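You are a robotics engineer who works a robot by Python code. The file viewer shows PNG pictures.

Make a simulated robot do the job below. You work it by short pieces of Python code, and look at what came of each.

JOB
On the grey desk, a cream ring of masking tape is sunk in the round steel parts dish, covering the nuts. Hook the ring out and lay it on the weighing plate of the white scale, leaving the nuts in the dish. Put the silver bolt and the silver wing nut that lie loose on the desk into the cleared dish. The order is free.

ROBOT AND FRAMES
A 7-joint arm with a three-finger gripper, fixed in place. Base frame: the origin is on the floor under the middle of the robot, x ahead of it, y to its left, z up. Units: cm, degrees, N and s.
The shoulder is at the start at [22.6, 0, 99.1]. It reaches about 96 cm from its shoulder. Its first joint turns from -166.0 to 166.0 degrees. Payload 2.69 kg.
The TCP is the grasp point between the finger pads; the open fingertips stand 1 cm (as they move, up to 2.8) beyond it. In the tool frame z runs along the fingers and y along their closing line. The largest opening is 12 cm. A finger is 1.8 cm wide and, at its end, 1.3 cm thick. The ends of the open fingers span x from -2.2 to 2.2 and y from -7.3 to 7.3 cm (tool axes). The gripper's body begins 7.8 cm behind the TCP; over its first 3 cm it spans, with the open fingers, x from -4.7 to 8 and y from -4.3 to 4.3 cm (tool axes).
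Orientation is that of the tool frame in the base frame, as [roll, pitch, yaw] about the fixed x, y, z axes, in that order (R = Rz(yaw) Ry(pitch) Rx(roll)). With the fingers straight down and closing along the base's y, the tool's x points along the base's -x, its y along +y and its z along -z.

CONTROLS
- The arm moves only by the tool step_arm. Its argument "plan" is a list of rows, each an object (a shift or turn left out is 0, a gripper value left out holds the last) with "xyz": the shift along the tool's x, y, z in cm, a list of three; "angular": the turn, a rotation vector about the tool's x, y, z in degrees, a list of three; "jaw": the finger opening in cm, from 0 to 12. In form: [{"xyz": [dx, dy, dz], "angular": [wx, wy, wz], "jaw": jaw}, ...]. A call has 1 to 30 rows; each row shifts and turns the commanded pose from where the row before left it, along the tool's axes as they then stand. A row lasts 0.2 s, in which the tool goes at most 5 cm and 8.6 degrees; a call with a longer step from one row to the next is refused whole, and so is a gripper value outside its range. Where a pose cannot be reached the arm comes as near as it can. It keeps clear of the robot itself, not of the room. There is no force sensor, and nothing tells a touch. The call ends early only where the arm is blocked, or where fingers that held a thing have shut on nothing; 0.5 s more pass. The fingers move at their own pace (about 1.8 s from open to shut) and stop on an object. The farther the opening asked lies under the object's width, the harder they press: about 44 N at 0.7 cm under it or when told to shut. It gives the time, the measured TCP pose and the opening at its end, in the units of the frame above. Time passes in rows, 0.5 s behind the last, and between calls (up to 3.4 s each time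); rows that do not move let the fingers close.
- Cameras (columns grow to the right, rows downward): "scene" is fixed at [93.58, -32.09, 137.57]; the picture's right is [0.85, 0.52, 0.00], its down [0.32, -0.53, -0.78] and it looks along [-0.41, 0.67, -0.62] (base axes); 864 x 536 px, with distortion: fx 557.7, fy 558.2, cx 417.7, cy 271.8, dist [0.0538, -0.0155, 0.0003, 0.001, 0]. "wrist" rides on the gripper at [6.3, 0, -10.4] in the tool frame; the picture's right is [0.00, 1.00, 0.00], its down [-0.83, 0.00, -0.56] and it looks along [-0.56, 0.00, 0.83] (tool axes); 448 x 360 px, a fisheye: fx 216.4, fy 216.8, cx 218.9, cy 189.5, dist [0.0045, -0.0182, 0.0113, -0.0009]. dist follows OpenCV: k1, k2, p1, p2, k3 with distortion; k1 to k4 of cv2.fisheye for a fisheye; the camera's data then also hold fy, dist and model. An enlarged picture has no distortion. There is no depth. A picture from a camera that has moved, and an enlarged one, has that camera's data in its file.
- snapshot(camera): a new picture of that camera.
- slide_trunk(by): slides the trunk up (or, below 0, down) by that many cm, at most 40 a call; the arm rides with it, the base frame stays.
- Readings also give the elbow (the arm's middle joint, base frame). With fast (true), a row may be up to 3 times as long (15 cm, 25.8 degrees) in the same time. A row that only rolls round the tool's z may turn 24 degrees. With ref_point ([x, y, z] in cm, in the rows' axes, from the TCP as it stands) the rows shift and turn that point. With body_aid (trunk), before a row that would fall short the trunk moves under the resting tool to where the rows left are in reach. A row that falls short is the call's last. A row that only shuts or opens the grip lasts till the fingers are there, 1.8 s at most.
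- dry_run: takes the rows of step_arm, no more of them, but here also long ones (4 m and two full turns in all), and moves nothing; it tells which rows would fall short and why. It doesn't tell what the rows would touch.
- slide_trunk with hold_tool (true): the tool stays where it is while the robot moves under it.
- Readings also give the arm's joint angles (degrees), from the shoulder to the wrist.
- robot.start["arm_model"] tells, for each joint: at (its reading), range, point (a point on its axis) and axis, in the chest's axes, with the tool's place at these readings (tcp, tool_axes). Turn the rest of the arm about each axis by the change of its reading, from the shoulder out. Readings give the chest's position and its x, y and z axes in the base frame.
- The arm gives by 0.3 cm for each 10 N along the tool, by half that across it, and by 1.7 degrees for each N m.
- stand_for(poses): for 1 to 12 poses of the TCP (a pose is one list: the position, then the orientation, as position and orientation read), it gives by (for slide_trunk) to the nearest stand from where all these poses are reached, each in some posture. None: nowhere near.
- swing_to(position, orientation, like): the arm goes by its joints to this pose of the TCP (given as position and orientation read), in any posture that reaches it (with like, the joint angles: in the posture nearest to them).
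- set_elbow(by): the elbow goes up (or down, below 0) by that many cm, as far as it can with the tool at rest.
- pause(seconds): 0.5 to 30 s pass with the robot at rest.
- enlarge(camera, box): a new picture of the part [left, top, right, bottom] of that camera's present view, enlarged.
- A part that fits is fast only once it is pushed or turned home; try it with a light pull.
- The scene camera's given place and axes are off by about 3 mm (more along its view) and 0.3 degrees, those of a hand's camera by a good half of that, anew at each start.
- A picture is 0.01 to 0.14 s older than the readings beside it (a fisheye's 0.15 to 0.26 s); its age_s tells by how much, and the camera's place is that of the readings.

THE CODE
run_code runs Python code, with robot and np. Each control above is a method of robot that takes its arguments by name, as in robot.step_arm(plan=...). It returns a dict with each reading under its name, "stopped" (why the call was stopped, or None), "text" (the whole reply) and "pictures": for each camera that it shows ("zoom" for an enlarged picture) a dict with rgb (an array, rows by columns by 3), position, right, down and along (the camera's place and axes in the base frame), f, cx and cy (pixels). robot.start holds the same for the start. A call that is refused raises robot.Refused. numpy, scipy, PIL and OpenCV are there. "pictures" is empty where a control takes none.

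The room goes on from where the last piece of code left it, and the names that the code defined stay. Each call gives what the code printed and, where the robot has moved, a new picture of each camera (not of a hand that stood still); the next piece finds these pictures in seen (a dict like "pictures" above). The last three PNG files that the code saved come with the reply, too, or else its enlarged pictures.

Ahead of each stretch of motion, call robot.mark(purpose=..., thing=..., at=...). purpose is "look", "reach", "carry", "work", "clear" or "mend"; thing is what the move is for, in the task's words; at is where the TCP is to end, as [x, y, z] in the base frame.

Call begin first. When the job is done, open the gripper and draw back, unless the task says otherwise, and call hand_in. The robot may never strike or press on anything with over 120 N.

Request:
begin()

```text
The code runs in /workdir/runs/start0.
clock: 0.0
position: [49.25, 7.02, 104.59]
orientation: [-180.0, 0.0, -180.0]
gripper_width: 12.01
joint angles: [50.1, 104.8, -44.9, 124.1, -48.9, 115.2, -90.3]
elbow: [46.57, -24.56, 110.68]
trunk travel left (down, up): [-56.8, 4.5]
chest position: [12.75, -0.09, 99.12]
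chest axes: [[1.0, -0.0002, 0.0], [0.0002, 1.0, 0.0], [0.0, 0.0, 1.0]]
at 0 s; pictures: scene, wrist
```

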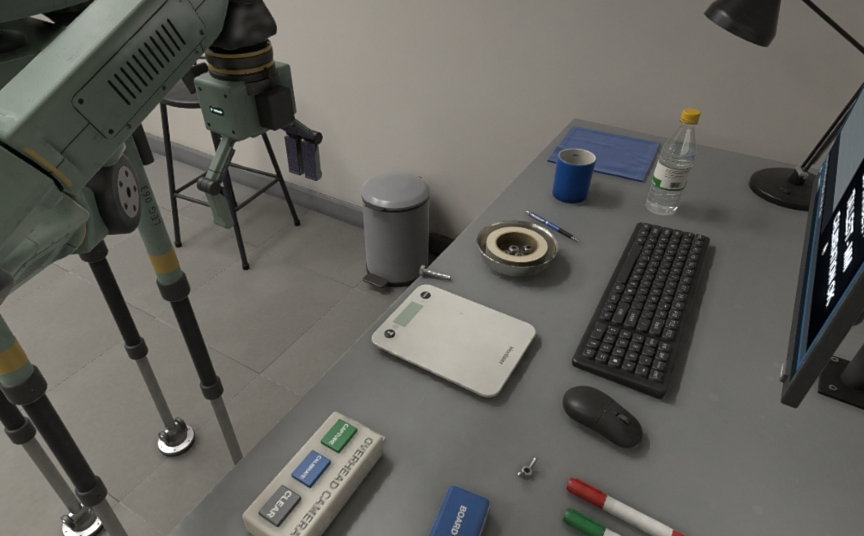

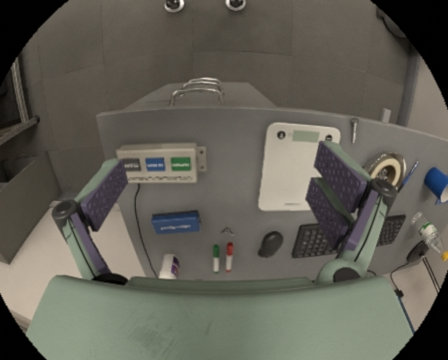

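```python
print(robot.start.keys())
print(robot.start['arm_model'])
for k,v in robot.start['pictures'].items():
    print(k,{a:b for a,b in v.items() if a!='rgb'})
z1=robot.enlarge(camera='scene',box=[450,195,590,295])
z2=robot.enlarge(camera='scene',box=[400,245,480,300])
z3=robot.enlarge(camera='scene',box=[490,440,570,495])
for z in (z1,z2,z3):
    print({a:b for a,b in z['pictures']['zoom'].items() if a!='rgb'}, z['pictures']['zoom']['rgb'].shape)
```

```text
dict_keys(['stopped', 'text', 'clock', 'position', 'orientation', 'gripper_width', 'joint angles', 'elbow', 'trunk travel left (down, up)', 'chest position', 'chest axes', 'pictures', 'arm_model'])
{'at': [50.1, 104.76, -44.85, 124.05, -48.91, 115.16, -90.32], 'range': [[-164.0, 164.0], [-66.0, 124.0], [-147.0, 147.0], [2.0, 147.0], [-164.0, 164.0], [-115.0, 115.0], [-172.0, 172.0]], 'point': [[10.0, 0.0, 10.0], [10.0, 0.0, 0.0], [16.7, -8.01, 2.75], [33.83, -24.62, 11.59], [36.54, -15.2, 18.59], [36.66, 6.96, 29.0], [36.67, 6.96, 22.0]], 'axis': [[0.0, 0.0, -1.0], [-0.7672, -0.6414, 0.0], [0.6203, -0.7419, 0.2547], [-0.6591, -0.3169, 0.682], [0.005, 0.905, 0.4254], [-1.0, 0.0056, -0.0001], [0.0001, 0.0002, -1.0]], 'slides': [False, False, False, False, False, False, False], 'tcp': [36.67, 6.96, 5.46], 'tool_axes': [[-1.0, 0.0, -0.0001], [0.0, 1.0, 0.0002], [0.0001, 0.0002, -1.0]]}
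scene {'position': array([ 93.58, -32.09, 137.57]), 'right': array([0.8524, 0.5228, 0.    ]), 'down': array([ 0.3245, -0.5291, -0.7841]), 'along': array([-0.4099,  0.6684, -0.6207]), 'f': 557.7, 'cx': 417.7, 'cy': 271.8, 'fy': 558.2, 'dist': array([ 0.0538, -0.0155,  0.0003,  0.001 ,  0.    ]), 'model': 'radial', 'age_s': 0.04}
wrist {'position': array([ 42.94,   6.95, 115.09]), 'right': array([-4.1e-03,  1.0e+00,  9.0e-04]), 'down': array([0.832 , 0.003 , 0.5548]), 'along': array([ 0.5548,  0.003 , -0.832 ]), 'f': 216.4, 'cx': 218.9, 'cy': 189.5, 'fy': 216.8, 'dist': array([ 0.0045, -0.0182,  0.0113, -0.0009]), 'model': 'fisheye', 'age_s': 0.217}
{'position': array([ 93.58, -32.09, 137.57]), 'right': array([0.8524, 0.5228, 0.    ]), 'down': array([ 0.3245, -0.5291, -0.7841]), 'along': array([-0.4099,  0.6684, -0.6207]), 'f': 3005.0, 'cx': -116.6, 'cy': 412.8, 'age_s': 0.04} (538, 864, 3)
{'position': array([ 93.58, -32.09, 137.57]), 'right': array([0.8524, 0.5228, 0.    ]), 'down': array([ 0.3245, -0.5291, -0.7841]), 'along': array([-0.4099,  0.6684, -0.6207]), 'f': 5456.7, 'cx': 214.1, 'cy': 262.0, 'age_s': 0.04} (538, 864, 3)
{'position': array([ 93.58, -32.09, 137.57]), 'right': array([0.8524, 0.5228, 0.    ]), 'down': array([ 0.3245, -0.5291, -0.7841]), 'along': array([-0.4099,  0.6684, -0.6207]), 'f': 5513.6, 'cx': -667.3, 'cy': -1646.5, 'age_s': 0.04} (538, 864, 3)
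at 0 s; pictures: 002_zoom.png, 003_zoom.png, 004_zoom.png
```

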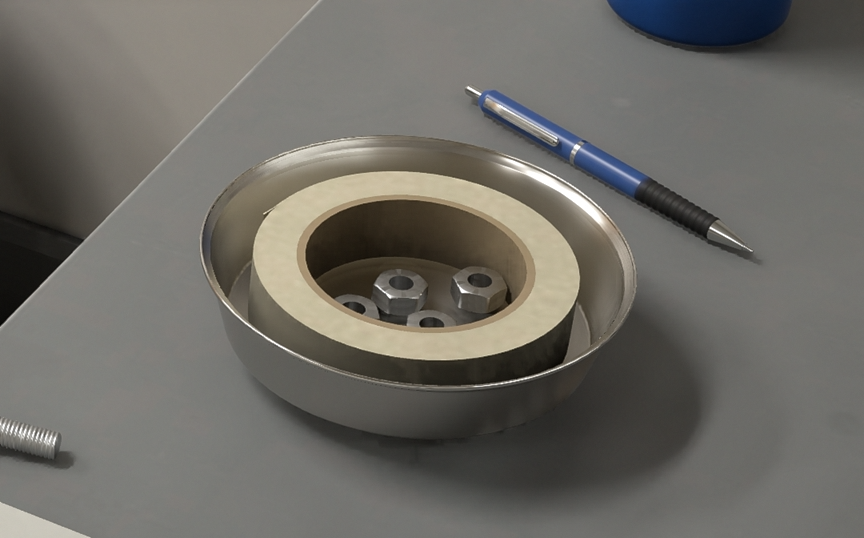

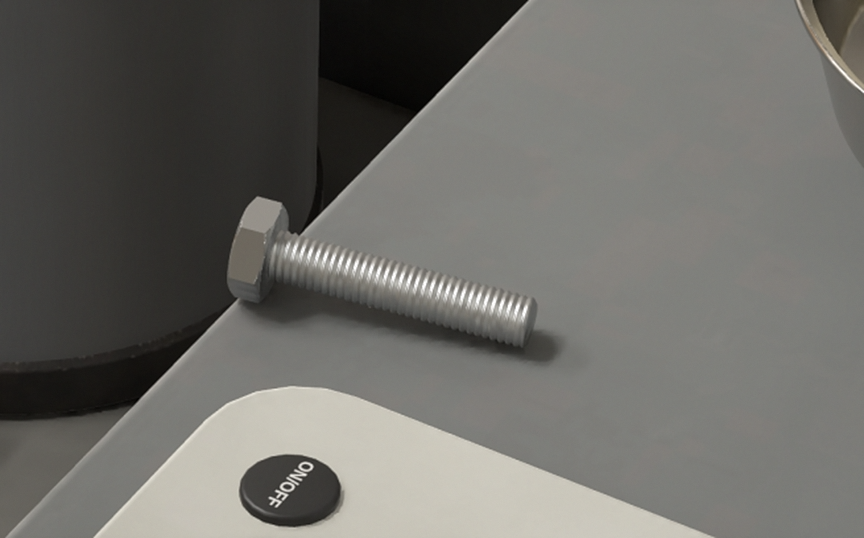

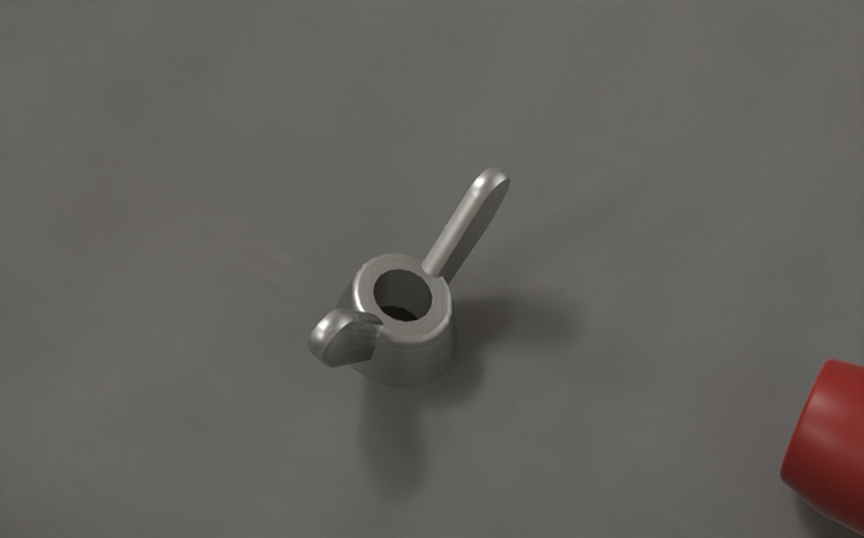

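```python
S_dish,S_bolt,S_wing=[z['pictures']['zoom'] for z in (z1,z2,z3)]
W_dish=robot.enlarge(camera='wrist',box=[330,105,430,205])['pictures']['zoom']
W_scale=robot.enlarge(camera='wrist',box=[245,110,365,220])['pictures']['zoom']
W_wing=robot.enlarge(camera='wrist',box=[195,210,265,280])['pictures']['zoom']
for z in (W_dish,W_scale,W_wing):
    print({a:b for a,b in z.items() if a!='rgb'}, z['rgb'].shape)
```

```text
{'position': array([ 42.94,   6.95, 115.09]), 'right': array([-4.1e-03,  1.0e+00,  9.0e-04]), 'down': array([0.832 , 0.003 , 0.5548]), 'along': array([ 0.5548,  0.003 , -0.832 ]), 'f': 419.2, 'cx': -237.1, 'cy': 337.8, 'age_s': 0.217} (448, 448, 3)
{'position': array([ 42.94,   6.95, 115.09]), 'right': array([-4.1e-03,  1.0e+00,  9.0e-04]), 'down': array([0.832 , 0.003 , 0.5548]), 'along': array([ 0.5548,  0.003 , -0.832 ]), 'f': 614.1, 'cx': -74.9, 'cy': 313.9, 'age_s': 0.217} (448, 448, 3)
{'position': array([ 42.94,   6.95, 115.09]), 'right': array([-4.1e-03,  1.0e+00,  9.0e-04]), 'down': array([0.832 , 0.003 , 0.5548]), 'along': array([ 0.5548,  0.003 , -0.832 ]), 'f': 1260.5, 'cx': 153.2, 'cy': -120.2, 'age_s': 0.217} (448, 448, 3)
at 0 s; pictures: 005_zoom.png, 006_zoom.png, 007_zoom.png
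```

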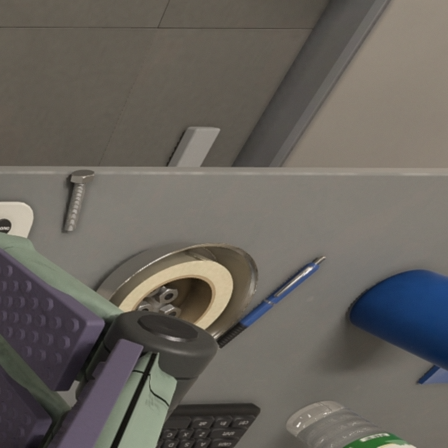

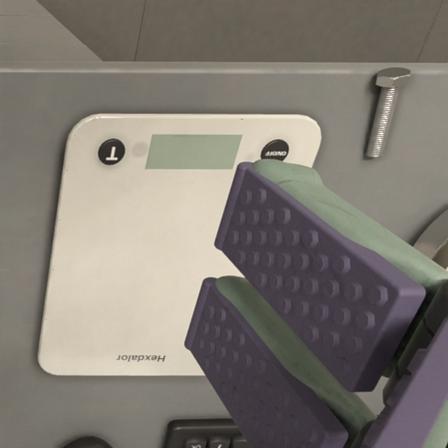

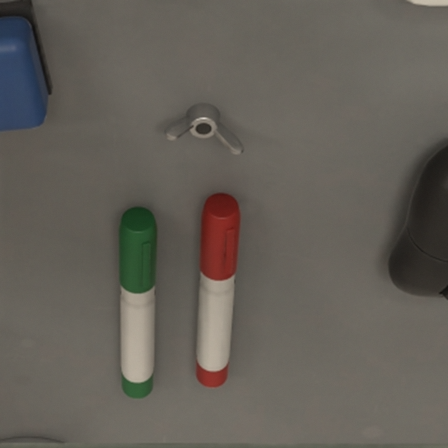

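```python
S_scale=robot.enlarge(camera='scene',box=[360,270,560,410])['pictures']['zoom']
S_grip=robot.enlarge(camera='scene',box=[150,70,370,240])['pictures']['zoom']
W_f=robot.enlarge(camera='wrist',box=[40,110,420,320])['pictures']['zoom']
```

```text
at 0 s; pictures: 008_zoom.png, 009_zoom.png, 010_zoom.png
```

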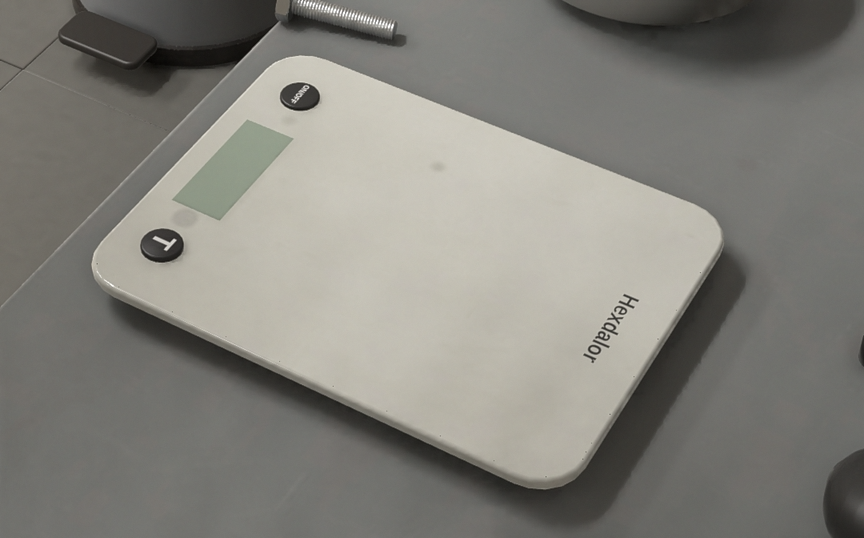

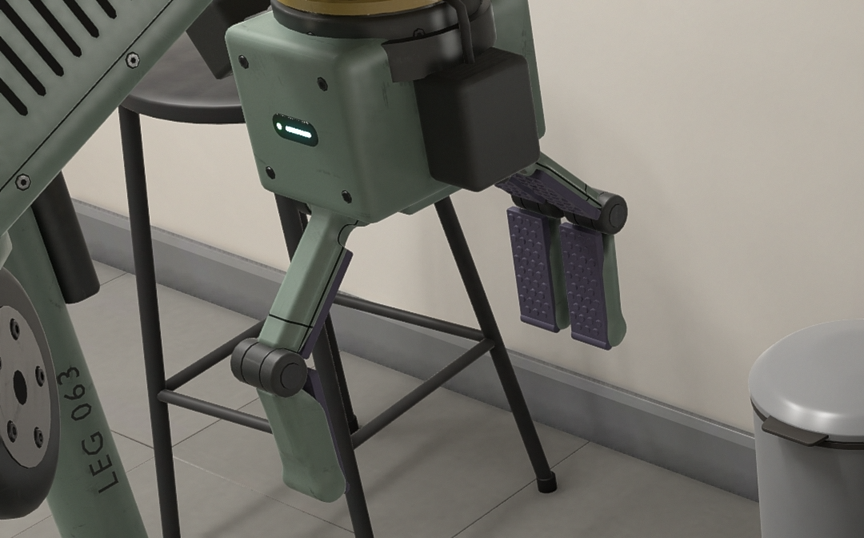

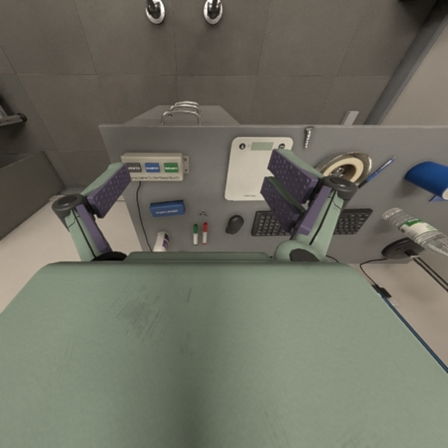

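```python
import cv2
from scipy.spatial.transform import Rotation as Rot
from PIL import Image
np.set_printoptions(precision=2,suppress=True)
def ray(p,u,v):
    fy=p.get('fy',p['f'])
    if 'dist' in p and p.get('model'):
        K=np.array([[p['f'],0,p['cx']],[0,fy,p['cy']],[0,0,1.]])
        pt=np.array([[[u,v]]],float)
        if p['model']=='fisheye': x,y=cv2.fisheye.undistortPoints(pt,K,np.array(p['dist'],float))[0,0]
        else: x,y=cv2.undistortPoints(pt,K,np.array(p['dist'],float))[0,0]
    else:
        x=(u-p['cx'])/p['f']; y=(v-p['cy'])/fy
    d=x*p['right']+y*p['down']+p['along']
    return np.array(p['position'],float), d/np.linalg.norm(d)
def proj(p,X):
    X=np.atleast_2d(X)-p['position']
    c=np.stack([X@p['right'],X@p['down'],X@p['along']],1)
    fy=p.get('fy',p['f'])
    K=np.array([[p['f'],0,p['cx']],[0,fy,p['cy']],[0,0,1.]])
    if 'dist' in p and p.get('model'):
        if p['model']=='fisheye': return cv2.fisheye.projectPoints(c[None],np.zeros(3),np.zeros(3),K,np.array(p['dist'],float))[0][0]
        return cv2.projectPoints(c,np.zeros(3),np.zeros(3),K,np.array(p['dist'],float))[0][:,0]
    return np.stack([p['f']*c[:,0]/c[:,2]+p['cx'],fy*c[:,1]/c[:,2]+p['cy']],1)
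def tri(*obs):
    A=np.zeros((3,3));b=np.zeros(3);rs=[]
    for p,u,v in obs:
        o,d=ray(p,u,v);M=np.eye(3)-np.outer(d,d);A+=M;b+=M@o;rs.append((o,M))
    X=np.linalg.solve(A,b)
    return X,[round(float(np.linalg.norm(M@(X-o))),2) for o,M in rs]
def onz(p,u,v,z):
    o,d=ray(p,u,v);return o+d*(z-o[2])/d[2]
print('T btn',tri((S_scale,162,243),(W_scale,111,152)))
print('on btn',tri((S_scale,300,95),(W_scale,275,151)))
print('disp',tri((S_scale,172,201),(W_scale,152,134)),tri((S_scale,247,120),(W_scale,243,134)),tri((S_scale,221,220),(W_scale,145,169)),tri((S_scale,294,138),(W_scale,235,169)))
print('wing hole',tri((S_wing,402,295),(W_wing,203.5,128)))
print('wing tips',tri((S_wing,492,178),(W_wing,237,149)),tri((S_wing,328,330),(W_wing,171,136)))
print('bolt end',tri((S_bolt,529,322),(W_scale,373,155)))
print('bolt head',tri((S_bolt,257,250),(W_scale,393,77)))
print('pen top',tri((S_dish,468,91),(W_dish,324,258)))
```

```text
T btn (array([56.67, 19.51, 75.04]), [0.07, 0.07])
on btn (array([56.63, 30.58, 74.87]), [0.11, 0.11])
disp (array([55.5 , 22.04, 74.8 ]), [0.04, 0.04]) (array([55.48, 28.05, 74.82]), [0.04, 0.04]) (array([57.9 , 22.08, 74.85]), [0.07, 0.07]) (array([57.86, 28.17, 74.82]), [0.0, 0.0])
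wing hole (array([84.26,  9.49, 73.57]), [0.05, 0.05])
wing tips (array([84.71, 11.03, 74.48]), [0.11, 0.11]) (array([83.8 ,  7.97, 74.51]), [0.02, 0.02])
bolt end (array([57.3 , 38.17, 73.62]), [0.09, 0.09])
bolt head (array([52.05, 37.1 , 73.92]), [0.06, 0.06])
pen top (array([60.31, 66.54, 73.51]), [0.03, 0.03])
at 0 s; pictures: none, as the robot has not moved
```

```python
def save(p,name,box=None,s=2,pts=None):
    im=p['rgb'].copy()
    if box is None: box=[0,0,im.shape[1],im.shape[0]]
    im=cv2.resize(im[box[1]:box[3],box[0]:box[2]],None,fx=s,fy=s,interpolation=cv2.INTER_CUBIC)
    if pts is not None:
        for q in pts:
            cv2.circle(im,(int(round((q[0]-box[0]+.5)*s-.5)),int(round((q[1]-box[1]+.5)*s-.5))),1,(255,0,0),-1)
    Image.fromarray(im).save(name)
W_dish2=robot.enlarge(camera='wrist',box=[358,140,418,200])['pictures']['zoom']
S_dish2=robot.enlarge(camera='scene',box=[470,215,566,282])['pictures']['zoom']
save(W_dish2,'a.png',s=2)
save(S_dish2,'b.png',s=1)
```

```text
at 0 s; pictures: a.png, b.png
```

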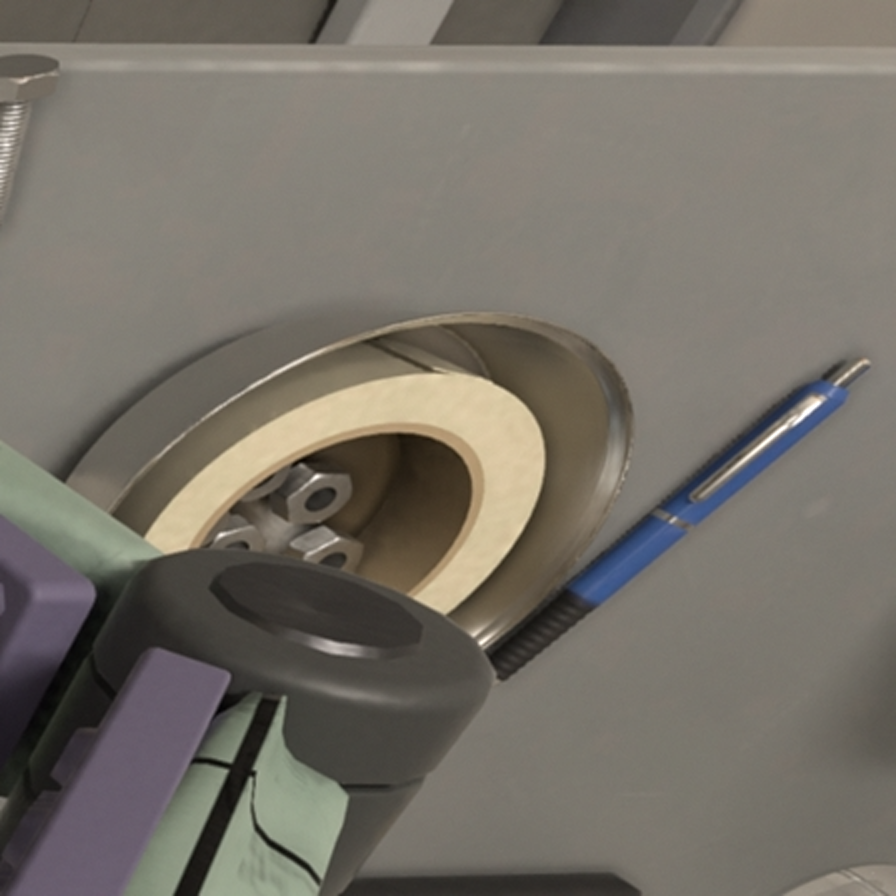

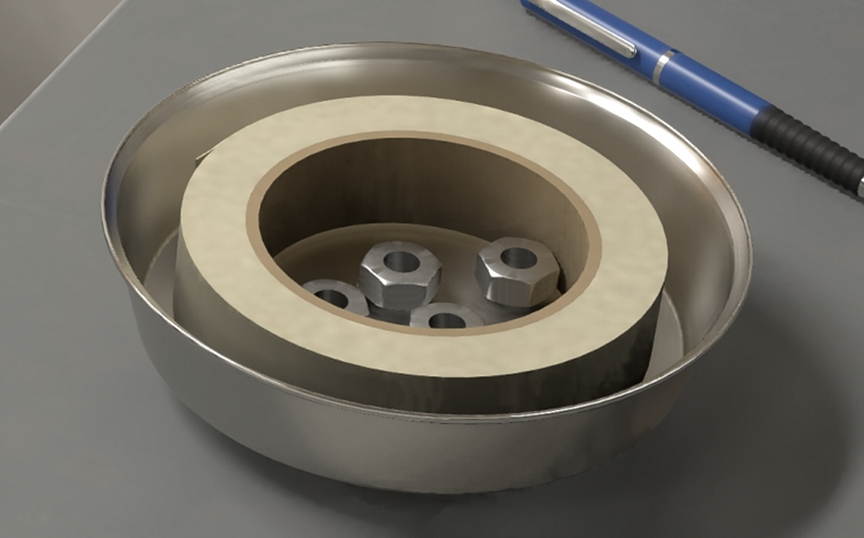

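```python
from scipy.optimize import least_squares
def fitcirc(obs,z0,fixz=False):
    def res(q):
        z=z0 if fixz else q[3]
        r=[]
        for p,pts in obs:
            for u,v in pts:
                X=onz(p,u,v,z); r.append(np.hypot(X[0]-q[0],X[1]-q[1])-q[2])
        return r
    p,pts=obs[0]; c=np.mean([onz(p,u,v,z0) for u,v in pts],0)
    s=least_squares(res,[c[0],c[1],5,z0]);return s.x,np.abs(s.fun).max()
h=lambda L:[((u+.5)/2-.5,(v+.5)/2-.5) for u,v in L]
so=[(181,215),(395,95),(667,252),(455,377),(300,345),(600,342),(250,127),(580,147)]
si=[(259,218),(400,138),(589,245),(445,328),(330,304),(545,306)]
sr=[(102,208),(385,42),(752,255),(470,423),(200,348),(660,385)]
wo=h([(146,538),(435,373),(545,460),(447,612),(300,408)])
wi=h([(203,546),(398,433),(472,495),(410,595)])
wr=h([(108,515),(490,312),(634,430),(300,359),(560,590)])
print('outer',fitcirc([(S_dish2,so),(W_dish2,wo)],76))
print('inner',fitcirc([(S_dish2,si),(W_dish2,wi)],76))
print('rim',fitcirc([(S_dish2,sr),(W_dish2,wr)],76))
for a,b in [((401,261),(320,498)),((518,257),(333,560))]:
    print(tri((S_dish2,*a),(W_dish2,*h([b])[0])))
for a in [(401,261),(518,257),(330,298),(447,323)]: print(onz(S_dish2,*a,74.0))
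```

```text
outer (array([64.77, 50.02,  5.56, 76.86]), np.float64(0.2125616461086448))
inner (array([64.84, 49.97,  3.78, 76.92]), np.float64(0.11979741063910465))
rim (array([64.87, 50.02,  7.54, 77.16]), np.float64(0.1523857711371326))
(array([64.1 , 50.88, 75.12]), [0.13, 0.13])
(array([66.36, 52.61, 75.02]), [0.13, 0.13])
[63.54 52.59 74.  ]
[65.89 54.22 74.  ]
[62.71 50.31 74.  ]
[65.5  50.84 74.  ]
at 0 s; pictures: none, as the robot has not moved
```

```python
S_f2=robot.enlarge(camera='scene',box=[255,115,365,190])['pictures']['zoom']
S_f1=robot.enlarge(camera='scene',box=[165,160,275,235])['pictures']['zoom']
W_f2=robot.enlarge(camera='wrist',box=[290,130,410,260])['pictures']['zoom']
W_f1=robot.enlarge(camera='wrist',box=[45,145,145,245])['pictures']['zoom']
save(S_f2,'a.png',s=1);save(S_f1,'b.png',s=1)
Image.fromarray(np.hstack([W_f1['rgb'],W_f2['rgb']])).save('c.png')
```

```text
at 0 s; pictures: a.png, b.png, c.png
```

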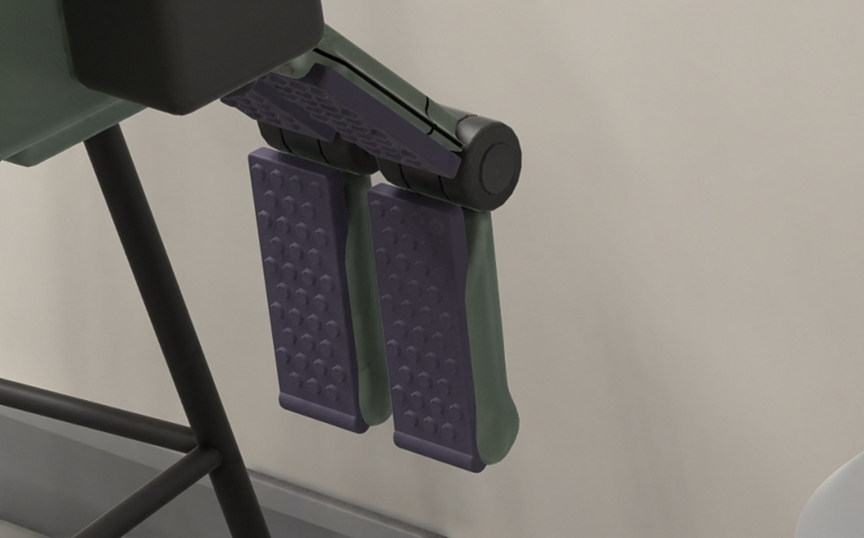

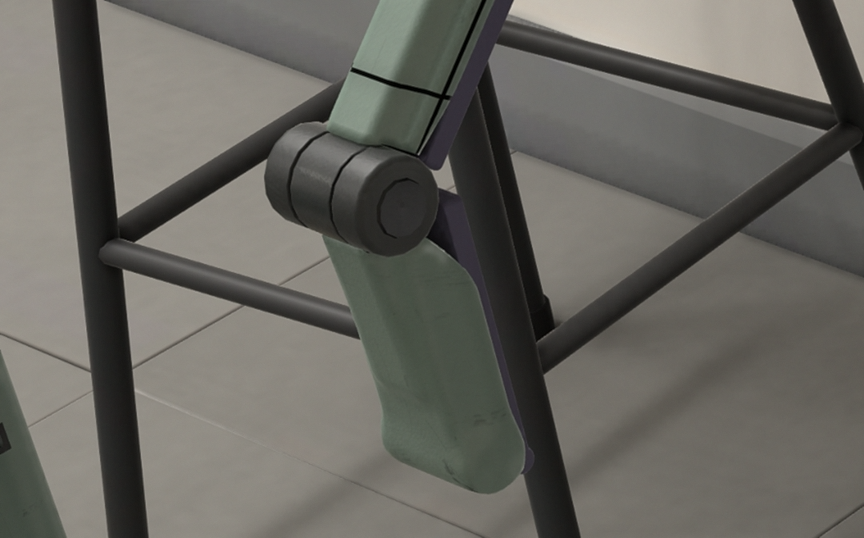

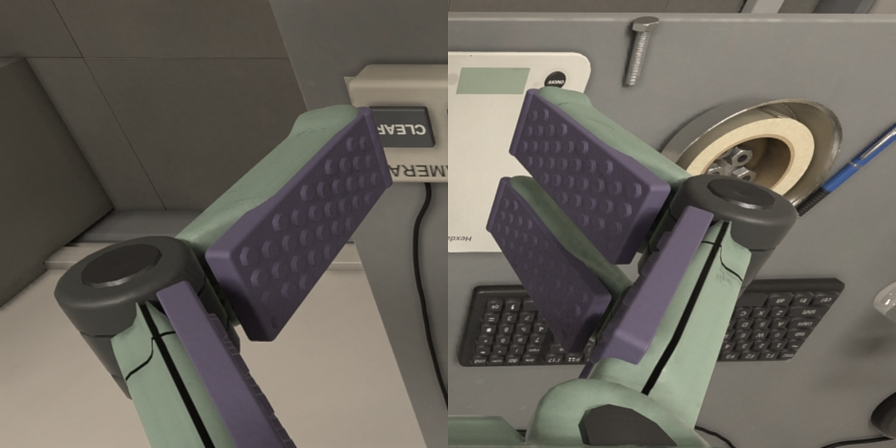

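```python
cur=dict(robot.start)
def Rof(o): return Rot.from_euler('xyz',o,degrees=True)
def Rdown(yaw): return Rot.from_euler('xyz',[180,0,180+yaw],degrees=True)
from scipy.spatial.transform import Slerp
def rows_from(P,Rs,J,p0=None,R0=None):
    p=np.array(cur['position'],float) if p0 is None else np.array(p0,float)
    R=Rof(cur['orientation']) if R0 is None else R0
    rows=[]
    for q,Q,j in zip(P,Rs,J):
        r={'xyz':[float(a) for a in R.inv().apply(q-p)],'angular':[float(a) for a in (R.inv()*Q).as_rotvec(degrees=True)]}
        if j is not None: r['jaw']=float(j)
        rows.append(r);p=q;R=Q
    return rows
def path(wps,Rend,jaw=None,vmax=4.2,blend=4.0,p0=None,R0=None,rot_span=(0,1),nmin=3,acc=1.4):
    p=np.array(cur['position'],float) if p0 is None else np.array(p0,float)
    R=Rof(cur['orientation']) if R0 is None else R0
    W=[p]+[np.array(w,float) for w in wps]
    pts=[W[0]]
    for i in range(1,len(W)-1):
        a,b,c=W[i-1],W[i],W[i+1]
        la,lc=np.linalg.norm(a-b),np.linalg.norm(c-b)
        ra=min(blend,la*0.5);rc=min(blend,lc*0.5)
        A=b+(a-b)/la*ra;C=b+(c-b)/lc*rc
        for t in np.linspace(0,1,15): pts.append((1-t)**2*A+2*t*(1-t)*b+t*t*C)
    pts.append(W[-1]);pts=np.array(pts)
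    s=np.r_[0,np.cumsum(np.linalg.norm(np.diff(pts,axis=0),axis=1))];L=s[-1]
    ang=np.degrees((R.inv()*Rend).magnitude())
    sl=Slerp([0,1],Rot.concatenate([R,Rend]))
    for n in range(nmin,61):
        k=np.arange(n)+.5
        v=np.minimum(np.minimum(k,n-k)*acc,vmax)
        if v.sum()<L: continue
        f=np.cumsum(v)/v.sum()
        g=np.clip((f-rot_span[0])/(rot_span[1]-rot_span[0]),0,1)
        if np.max(np.diff(np.r_[0,g]))*ang<=8.2: break
    P=np.stack([np.interp(f*L,s,pts[:,i]) for i in range(3)],1)
    return rows_from(P,[sl(x) for x in g],[jaw]*n,p,R)
def go(rows,**k):
    global cur
    r=robot.step_arm(plan=rows,**k);cur=r
    print(len(rows),'rows ->',r['stopped'],r['clock'],r['position'],r['orientation'],r['gripper_width'],r['joint angles'],r['elbow'])
    return r
rows=path([[64.85,50.0,85.0]],Rdown(11.5),jaw=2.8)
print(len(rows));print(robot.dry_run(plan=rows)['text'])
o=lambda y:list(Rdown(y).as_euler('xyz',degrees=True))
print(robot.stand_for(poses=[[64.85,50,78]+o(11.5),[64.85,50,86]+o(11.5),[66,25,78]+o(11.5),[55,37.7,75.8]+o(11.5),[84.3,9.5,75.5]+o(73.5),[84.3,9.5,85]+o(73.5),[64.85,50,79]+o(73.5)])['text'])
```

```text
15
every row is in reach
by: 0.0
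at 0 s; pictures: scene, wrist
```

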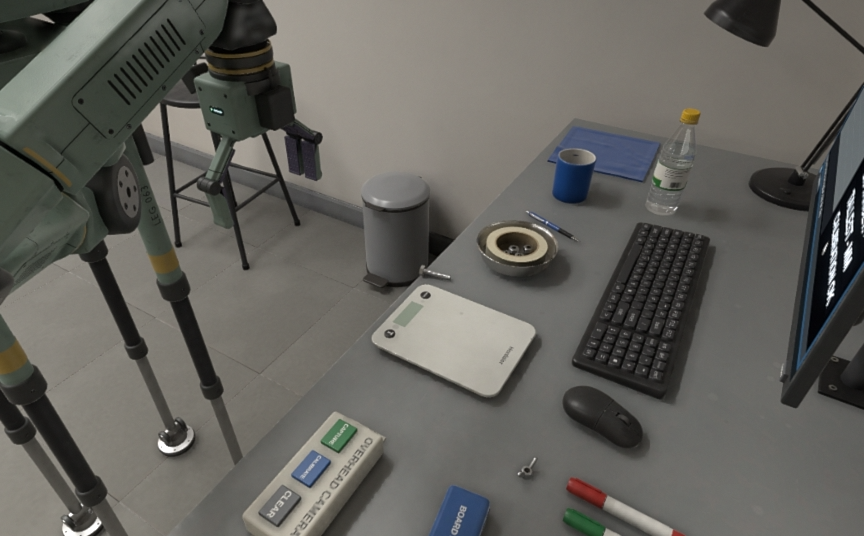

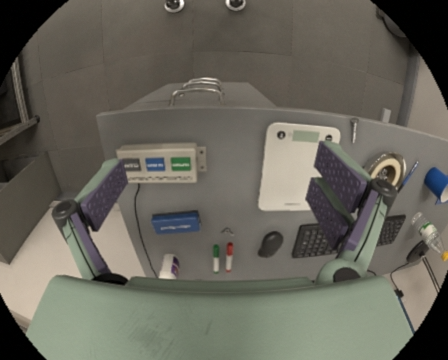

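```python
robot.mark(purpose='reach',thing='cream ring of masking tape',at=[64.85,50.0,78.2])
r=go(rows)
R1=dict(r)
W1=robot.enlarge(camera='wrist',box=[110,70,330,290])['pictures']['zoom']
S1=robot.enlarge(camera='scene',box=[440,165,610,285])['pictures']['zoom']
save(W1,'a.png',s=2);save(S1,'b.png',s=1)
```

```text
15 rows -> None 3.5 [64.97, 49.94, 85.02] [-179.8, -0.2, -168.6] 2.8 [-20.4, 102.7, -95.7, 58.6, -76.2, 92.2, -112.8] [54.1, 15.35, 106.79]
at 4 s; pictures: scene, wrist, a.png, b.png
```

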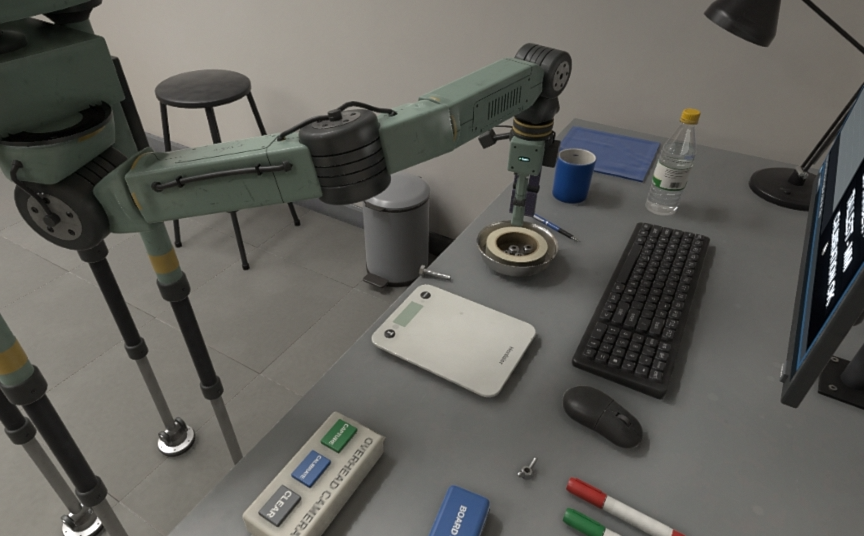

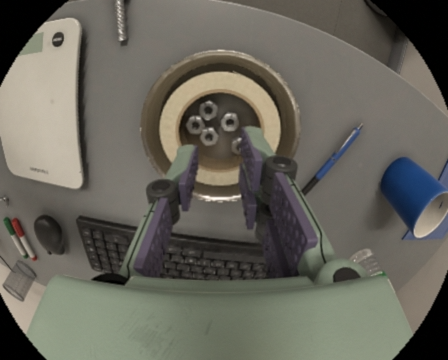

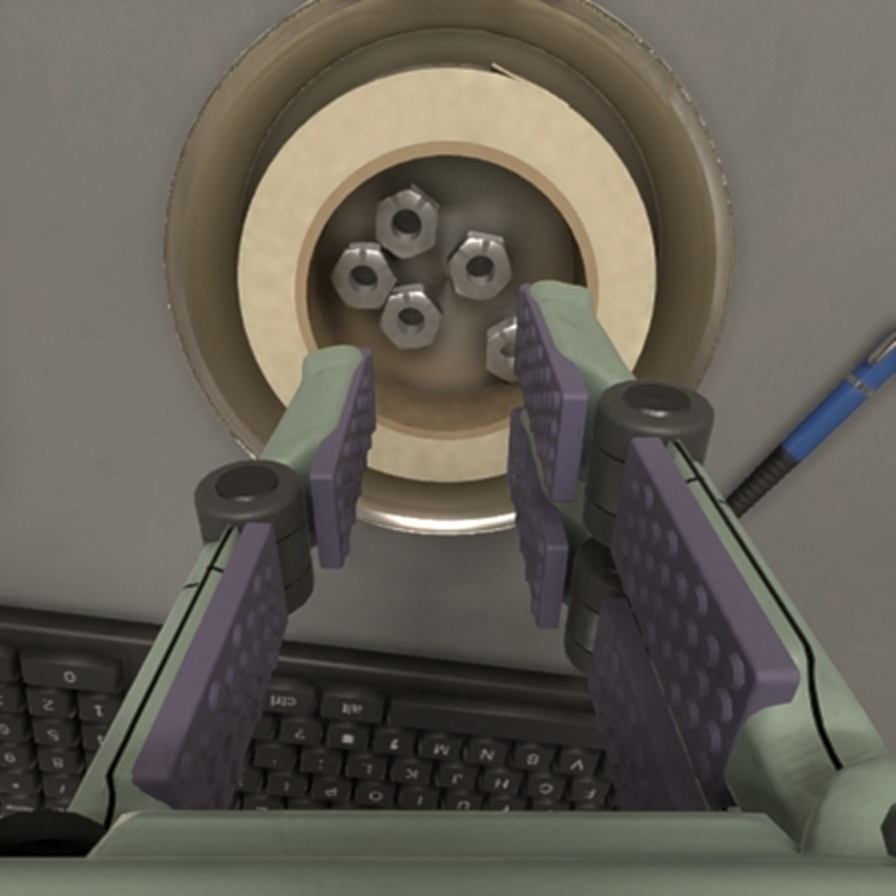

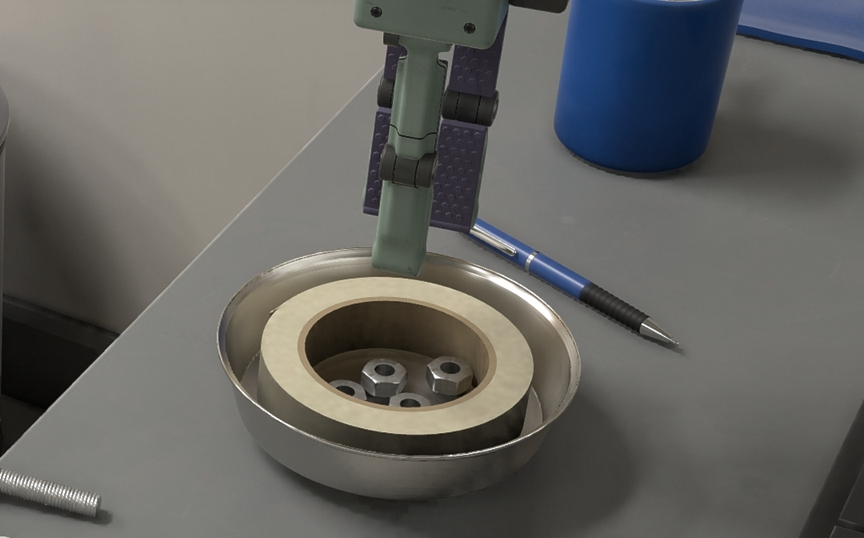

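```python
wo1=h([(237,275),(447,67),(656,275),(440,482),(300,130),(600,135)])
wi1=h([(306,290),(447,155),(585,283),(440,431),(350,193),(545,193)])
wr1=h([(163,250),(735,250),(440,534),(310,2),(590,2),(225,432)])
print('outer',fitcirc([(S_dish2,so),(W_dish2,wo),(W1,wo1)],76), fitcirc([(W1,wo1)],76.9,True))
print('inner',fitcirc([(S_dish2,si),(W_dish2,wi),(W1,wi1)],76), fitcirc([(W1,wi1)],76.9,True))
print('inner w only',fitcirc([(W_dish2,wi),(W1,wi1)],76),'s+w1',fitcirc([(S_dish2,si),(W1,wi1)],76))
print('rim',fitcirc([(S_dish2,sr),(W_dish2,wr),(W1,wr1)],76))
for a,b in [((401,261),(480,265)),((330,298),(407,222)),((447,323),(411,317))]:
    print('nut',tri((S_dish2,*a),(W1,*h([b])[0])))
print('nut ww',tri((W_dish2,*h([(320,498)])[0]),(W1,*h([(480,265)])[0])))
def totool(X,r): return Rof(r['orientation']).inv().apply(X-np.array(r['position']))
X,e=tri((S1,363,213),(W1,*h([(519,286)])[0]));print('tip',X,e,totool(X,R1))
# intersect with pad plane
def ontoolplane(p,u,v,r,ax,val):
    o,d=ray(p,u,v);o=totool(o,r);d=Rof(r['orientation']).inv().apply(d);return o+d*(val-o[ax])/d[ax]
print(ontoolplane(S1,363,213,R1,1,1.4),ontoolplane(S1,471,233,R1,1,1.4))
print(ontoolplane(W1,*h([(519,286)])[0],R1,0,2.2),ontoolplane(W1,*h([(372,351)])[0],R1,0,0.9),ontoolplane(W1,*h([(303,358)])[0],R1,0,0.8),ontoolplane(W1,*h([(591,293)])[0],R1,0,2.1))
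W1b=robot.enlarge(camera='wrist',box=[20,0,160,110])['pictures']['zoom']
W1c=robot.enlarge(camera='wrist',box=[165,110,285,230])['pictures']['zoom']
save(W1b,'a.png',s=2);save(W1c,'b.png',s=2)
```

```text
outer (array([64.83, 50.04,  5.55, 76.86]), np.float64(0.24369275201616247)) (array([64.95, 50.08,  5.54, 76.9 ]), np.float64(0.03144864774822942))
inner (array([64.88, 50.04,  3.76, 76.88]), np.float64(0.15878378135300597)) (array([64.93, 50.06,  3.74, 76.9 ]), np.float64(0.030979401269148))
inner w only (array([64.97, 50.09,  3.79, 76.71]), np.float64(0.09010284400041346)) s+w1 (array([64.91, 50.05,  3.77, 76.94]), np.float64(0.06391254350445408))
rim (array([64.9 , 50.11,  7.5 , 77.09]), np.float64(0.23940143976955408))
nut (array([64.11, 50.89, 75.25]), [0.04, 0.04])
nut (array([63.33, 48.64, 75.28]), [0.0, 0.0])
nut (array([66.01, 49.24, 75.2 ]), [0.03, 0.03])
nut ww (array([64.15, 50.9 , 74.93]), [0.01, 0.01])
tip [62.37 50.92 82.48] [0.02, 0.02] [2.34 1.48 2.54]
[2.35 1.4  2.5 ] [-2.08  1.4   2.47]
[2.2  1.53 2.92] [ 0.9  -1.33  2.88] [ 0.8  -2.7   2.75] [2.1  2.9  2.82]
at 4 s; pictures: a.png, b.png
```

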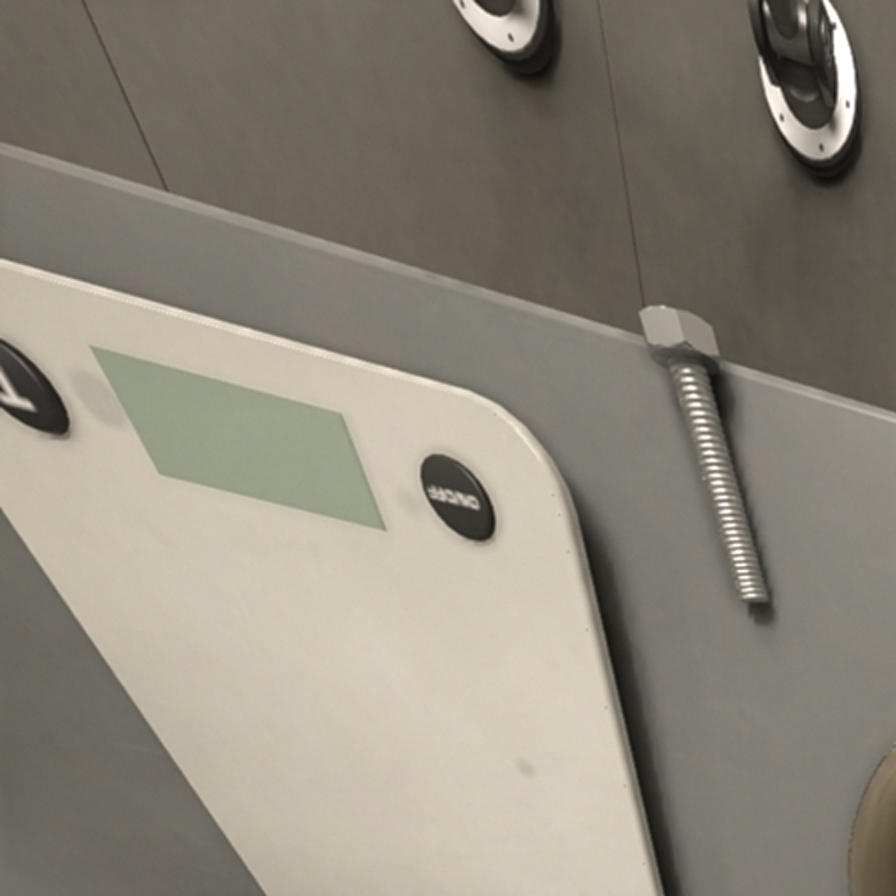

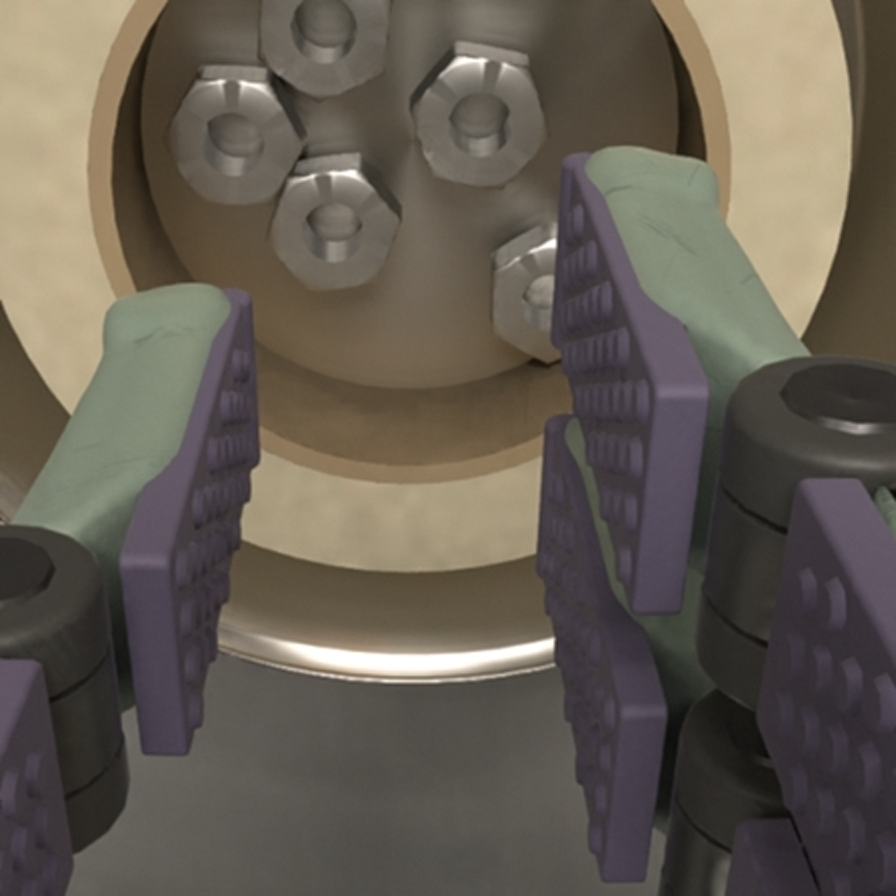

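```python
R0_=robot.start
H=lambda u,v:h([(u,v)])[0]
# observations: (picture, reading or None for scene, u, v)
PT={
'T':[(S_scale,None,162,243),(W_scale,R0_,111,152)],
'on':[(S_scale,None,300,95),(W_scale,R0_,275,151),(W1b,R1,*H(456,497))],
'd1':[(S_scale,None,172,201),(W_scale,R0_,152,134),(W1b,R1,*H(89,346))],
'd2':[(S_scale,None,247,120),(W_scale,R0_,243,134),(W1b,R1,*H(342,414))],
'd3':[(S_scale,None,221,220),(W_scale,R0_,145,169),(W1b,R1,*H(159,473))],
'd4':[(S_scale,None,294,138),(W_scale,R0_,235,169),(W1b,R1,*H(386,531))],
'wh':[(S_wing,None,402,295),(W_wing,R0_,203.5,128)],
'w1':[(S_wing,None,492,178),(W_wing,R0_,237,149)],
'w2':[(S_wing,None,328,330),(W_wing,R0_,171,136)],
'be':[(S_bolt,None,529,322),(W_scale,R0_,373,155),(W1b,R1,*H(755,604))],
'bh':[(S_bolt,None,257,250),(W_scale,R0_,393,77),(W1b,R1,*H(680,340))],
'pen':[(S_dish,None,468,91),(W_dish,R0_,324,258)],
'n1':[(S_dish2,None,401,261),(W1,R1,*H(480,265)),(W_dish2,R0_,*H(320,498))],
'n2':[(S_dish2,None,330,298),(W1,R1,*H(407,222))],
'n3':[(S_dish2,None,447,323),(W1,R1,*H(411,317))],
'n4':[(S_dish2,None,518,257),(W_dish2,R0_,*H(333,560))],
}
# known tool points: (picture, cam reading, tool reading, tool xyz, u, v)
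KN=[(S1,None,R1,(2.2,1.4,2.75),363,213),(S1,None,R1,(-2.2,1.4,2.75),471,233),
(W1c,R1,R1,(2.2,1.4,2.75),*H(562,156)),(W1c,R1,R1,(0.9,-1.4,2.75),*H(251,292)),(W1c,R1,R1,(-0.4,1.4,2.75),*H(545,419)),
(S_f2,None,R0_,(2.2,6,0.97),279,406),(S_f2,None,R0_,(-2.2,6,0.97),477,473),(S_f2,None,R0_,(0.4,6,0.97),360,434),(S_f2,None,R0_,(-0.4,6,0.97),393,445),
(W_f2,R0_,R0_,(2.2,6,0.97),528-448,90),(W_f2,R0_,R0_,(0.4,6,0.97),510-448,152),(W_f2,R0_,R0_,(-0.4,6,0.97),501-448,178),(W_f2,R0_,R0_,(-2.2,6,0.97),486-448,228),
(W_f1,R0_,R0_,(0.9,-6,0.97),371,108),(W_f1,R0_,R0_,(-0.9,-6,0.97),393,182)]
def corr(p,r,q):
    p=dict(p)
    if r is None: dp=q[0:3];dR=Rot.from_rotvec(q[3:6],degrees=True)
    else:
        Rt=Rof(r['orientation']);dp=Rt.apply(q[6:9]);dR=Rot.from_rotvec(Rt.apply(q[9:12]),degrees=True)
    p['position']=p['position']+dp
    for k in('right','down','along'):p[k]=dR.apply(p[k])
    return p
def BA():
    names=list(PT)
    X0=np.concatenate([tri(*[(p,u,v) for p,r,u,v in PT[n]])[0] for n in names])
    def res(x):
        q=x[:12];out=list(q/np.array([.3,.3,.3,.25,.25,.25,.15,.15,.15,.15,.15,.15]))
        for i,n in enumerate(names):
            X=x[12+3*i:15+3*i]
            for p,r,u,v in PT[n]:
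                o,d=ray(corr(p,r,q),u,v);s=0.05 if r is None else 0.05+0.0015*np.linalg.norm(X-o)
                out+=list(np.cross(X-o,d)/s)
        for p,r,rt,t,u,v in KN:
            X=np.array(rt['position'])+Rof(rt['orientation']).apply(t)
            o,d=ray(corr(p,r,q),u,v);out+=list(np.cross(X-o,d)/0.1)
        return np.array(out)
    s=least_squares(res,np.r_[np.zeros(12),X0])
    print('q',s.x[:12],'rms',np.sqrt(np.mean(s.fun**2)),np.abs(s.fun).max())
    P={n:s.x[12+3*i:15+3*i] for i,n in enumerate(names)}
    for n in names:print(n,P[n])
    return s.x[:12],P
Q,P=BA()
C=lambda p,r=None:corr(p,r,Q)
print('outer',fitcirc([(C(S_dish2),so),(C(W_dish2,R0_),wo),(C(W1,R1),wo1)],76))
print('inner',fitcirc([(C(S_dish2),si),(C(W_dish2,R0_),wi),(C(W1,R1),wi1)],76))
print('rim',fitcirc([(C(S_dish2),sr),(C(W_dish2,R0_),wr),(C(W1,R1),wr1)],76))
for z in (74,74.2,74.4): print(z,fitcirc([(C(W1c,R1),h([(141,120),(678,120),(410,388),(255,337),(160,10),(655,10)]))],z,True))
```

```text
q [ 0.06 -0.02 -0.08 -0.09 -0.02 -0.06  0.   -0.01 -0.03  0.04 -0.08  0.09] rms 0.28455483291683836 0.9918916139393172
T [56.81 19.5  74.85]
on [56.81 30.57 74.72]
d1 [55.64 22.01 74.61]
d2 [55.63 28.03 74.62]
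d3 [58.04 22.08 74.65]
d4 [58.02 28.07 74.66]
wh [84.42  9.36 73.52]
w1 [84.88 10.93 74.45]
w2 [83.95  7.82 74.45]
be [57.43 38.33 73.3 ]
bh [52.17 37.16 73.66]
pen [60.48 66.51 73.26]
n1 [64.25 50.9  74.95]
n2 [63.46 48.62 74.99]
n3 [66.16 49.22 74.93]
n4 [66.54 52.62 74.87]
outer (array([65.  , 50.04,  5.58, 76.66]), np.float64(0.14384368219261656))
inner (array([65.04, 50.05,  3.8 , 76.68]), np.float64(0.06356842970954268))
rim (array([65.07, 50.11,  7.55, 76.93]), np.float64(0.16738985720889055))
74 (array([65.08, 50.06,  3.84, 74.  ]), np.float64(0.02223988891618145))
74.2 (array([65.02, 50.05,  3.81, 74.2 ]), np.float64(0.022032690367864483))
74.4 (array([64.96, 50.04,  3.77, 74.4 ]), np.float64(0.021827320339719236))
at 4 s; pictures: none, as the robot has not moved
```

```python
robot.mark(purpose='reach',thing='cream ring of masking tape',at=[65.08,49.82,78.05])
rows=path([[65.08,49.82,78.05]],Rdown(11.5),jaw=None,vmax=2.2,acc=0.9)
rows+=[{'jaw':5.1}]
r=go(rows);R2=dict(r)
W2=robot.enlarge(camera='wrist',box=[100,40,340,280])['pictures']['zoom']
S2=robot.enlarge(camera='scene',box=[450,190,590,290])['pictures']['zoom']
save(W2,'a.png',s=2);save(S2,'b.png',s=1)
```

```text
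7 rows -> None 5.5 [65.02, 49.84, 77.98] [179.7, 0.1, -168.3] 5.06 [-19.0, 97.4, -98.3, 61.9, -79.6, 86.0, -111.7] [55.27, 14.98, 103.2]
at 6 s; pictures: scene, wrist, a.png, b.png
```

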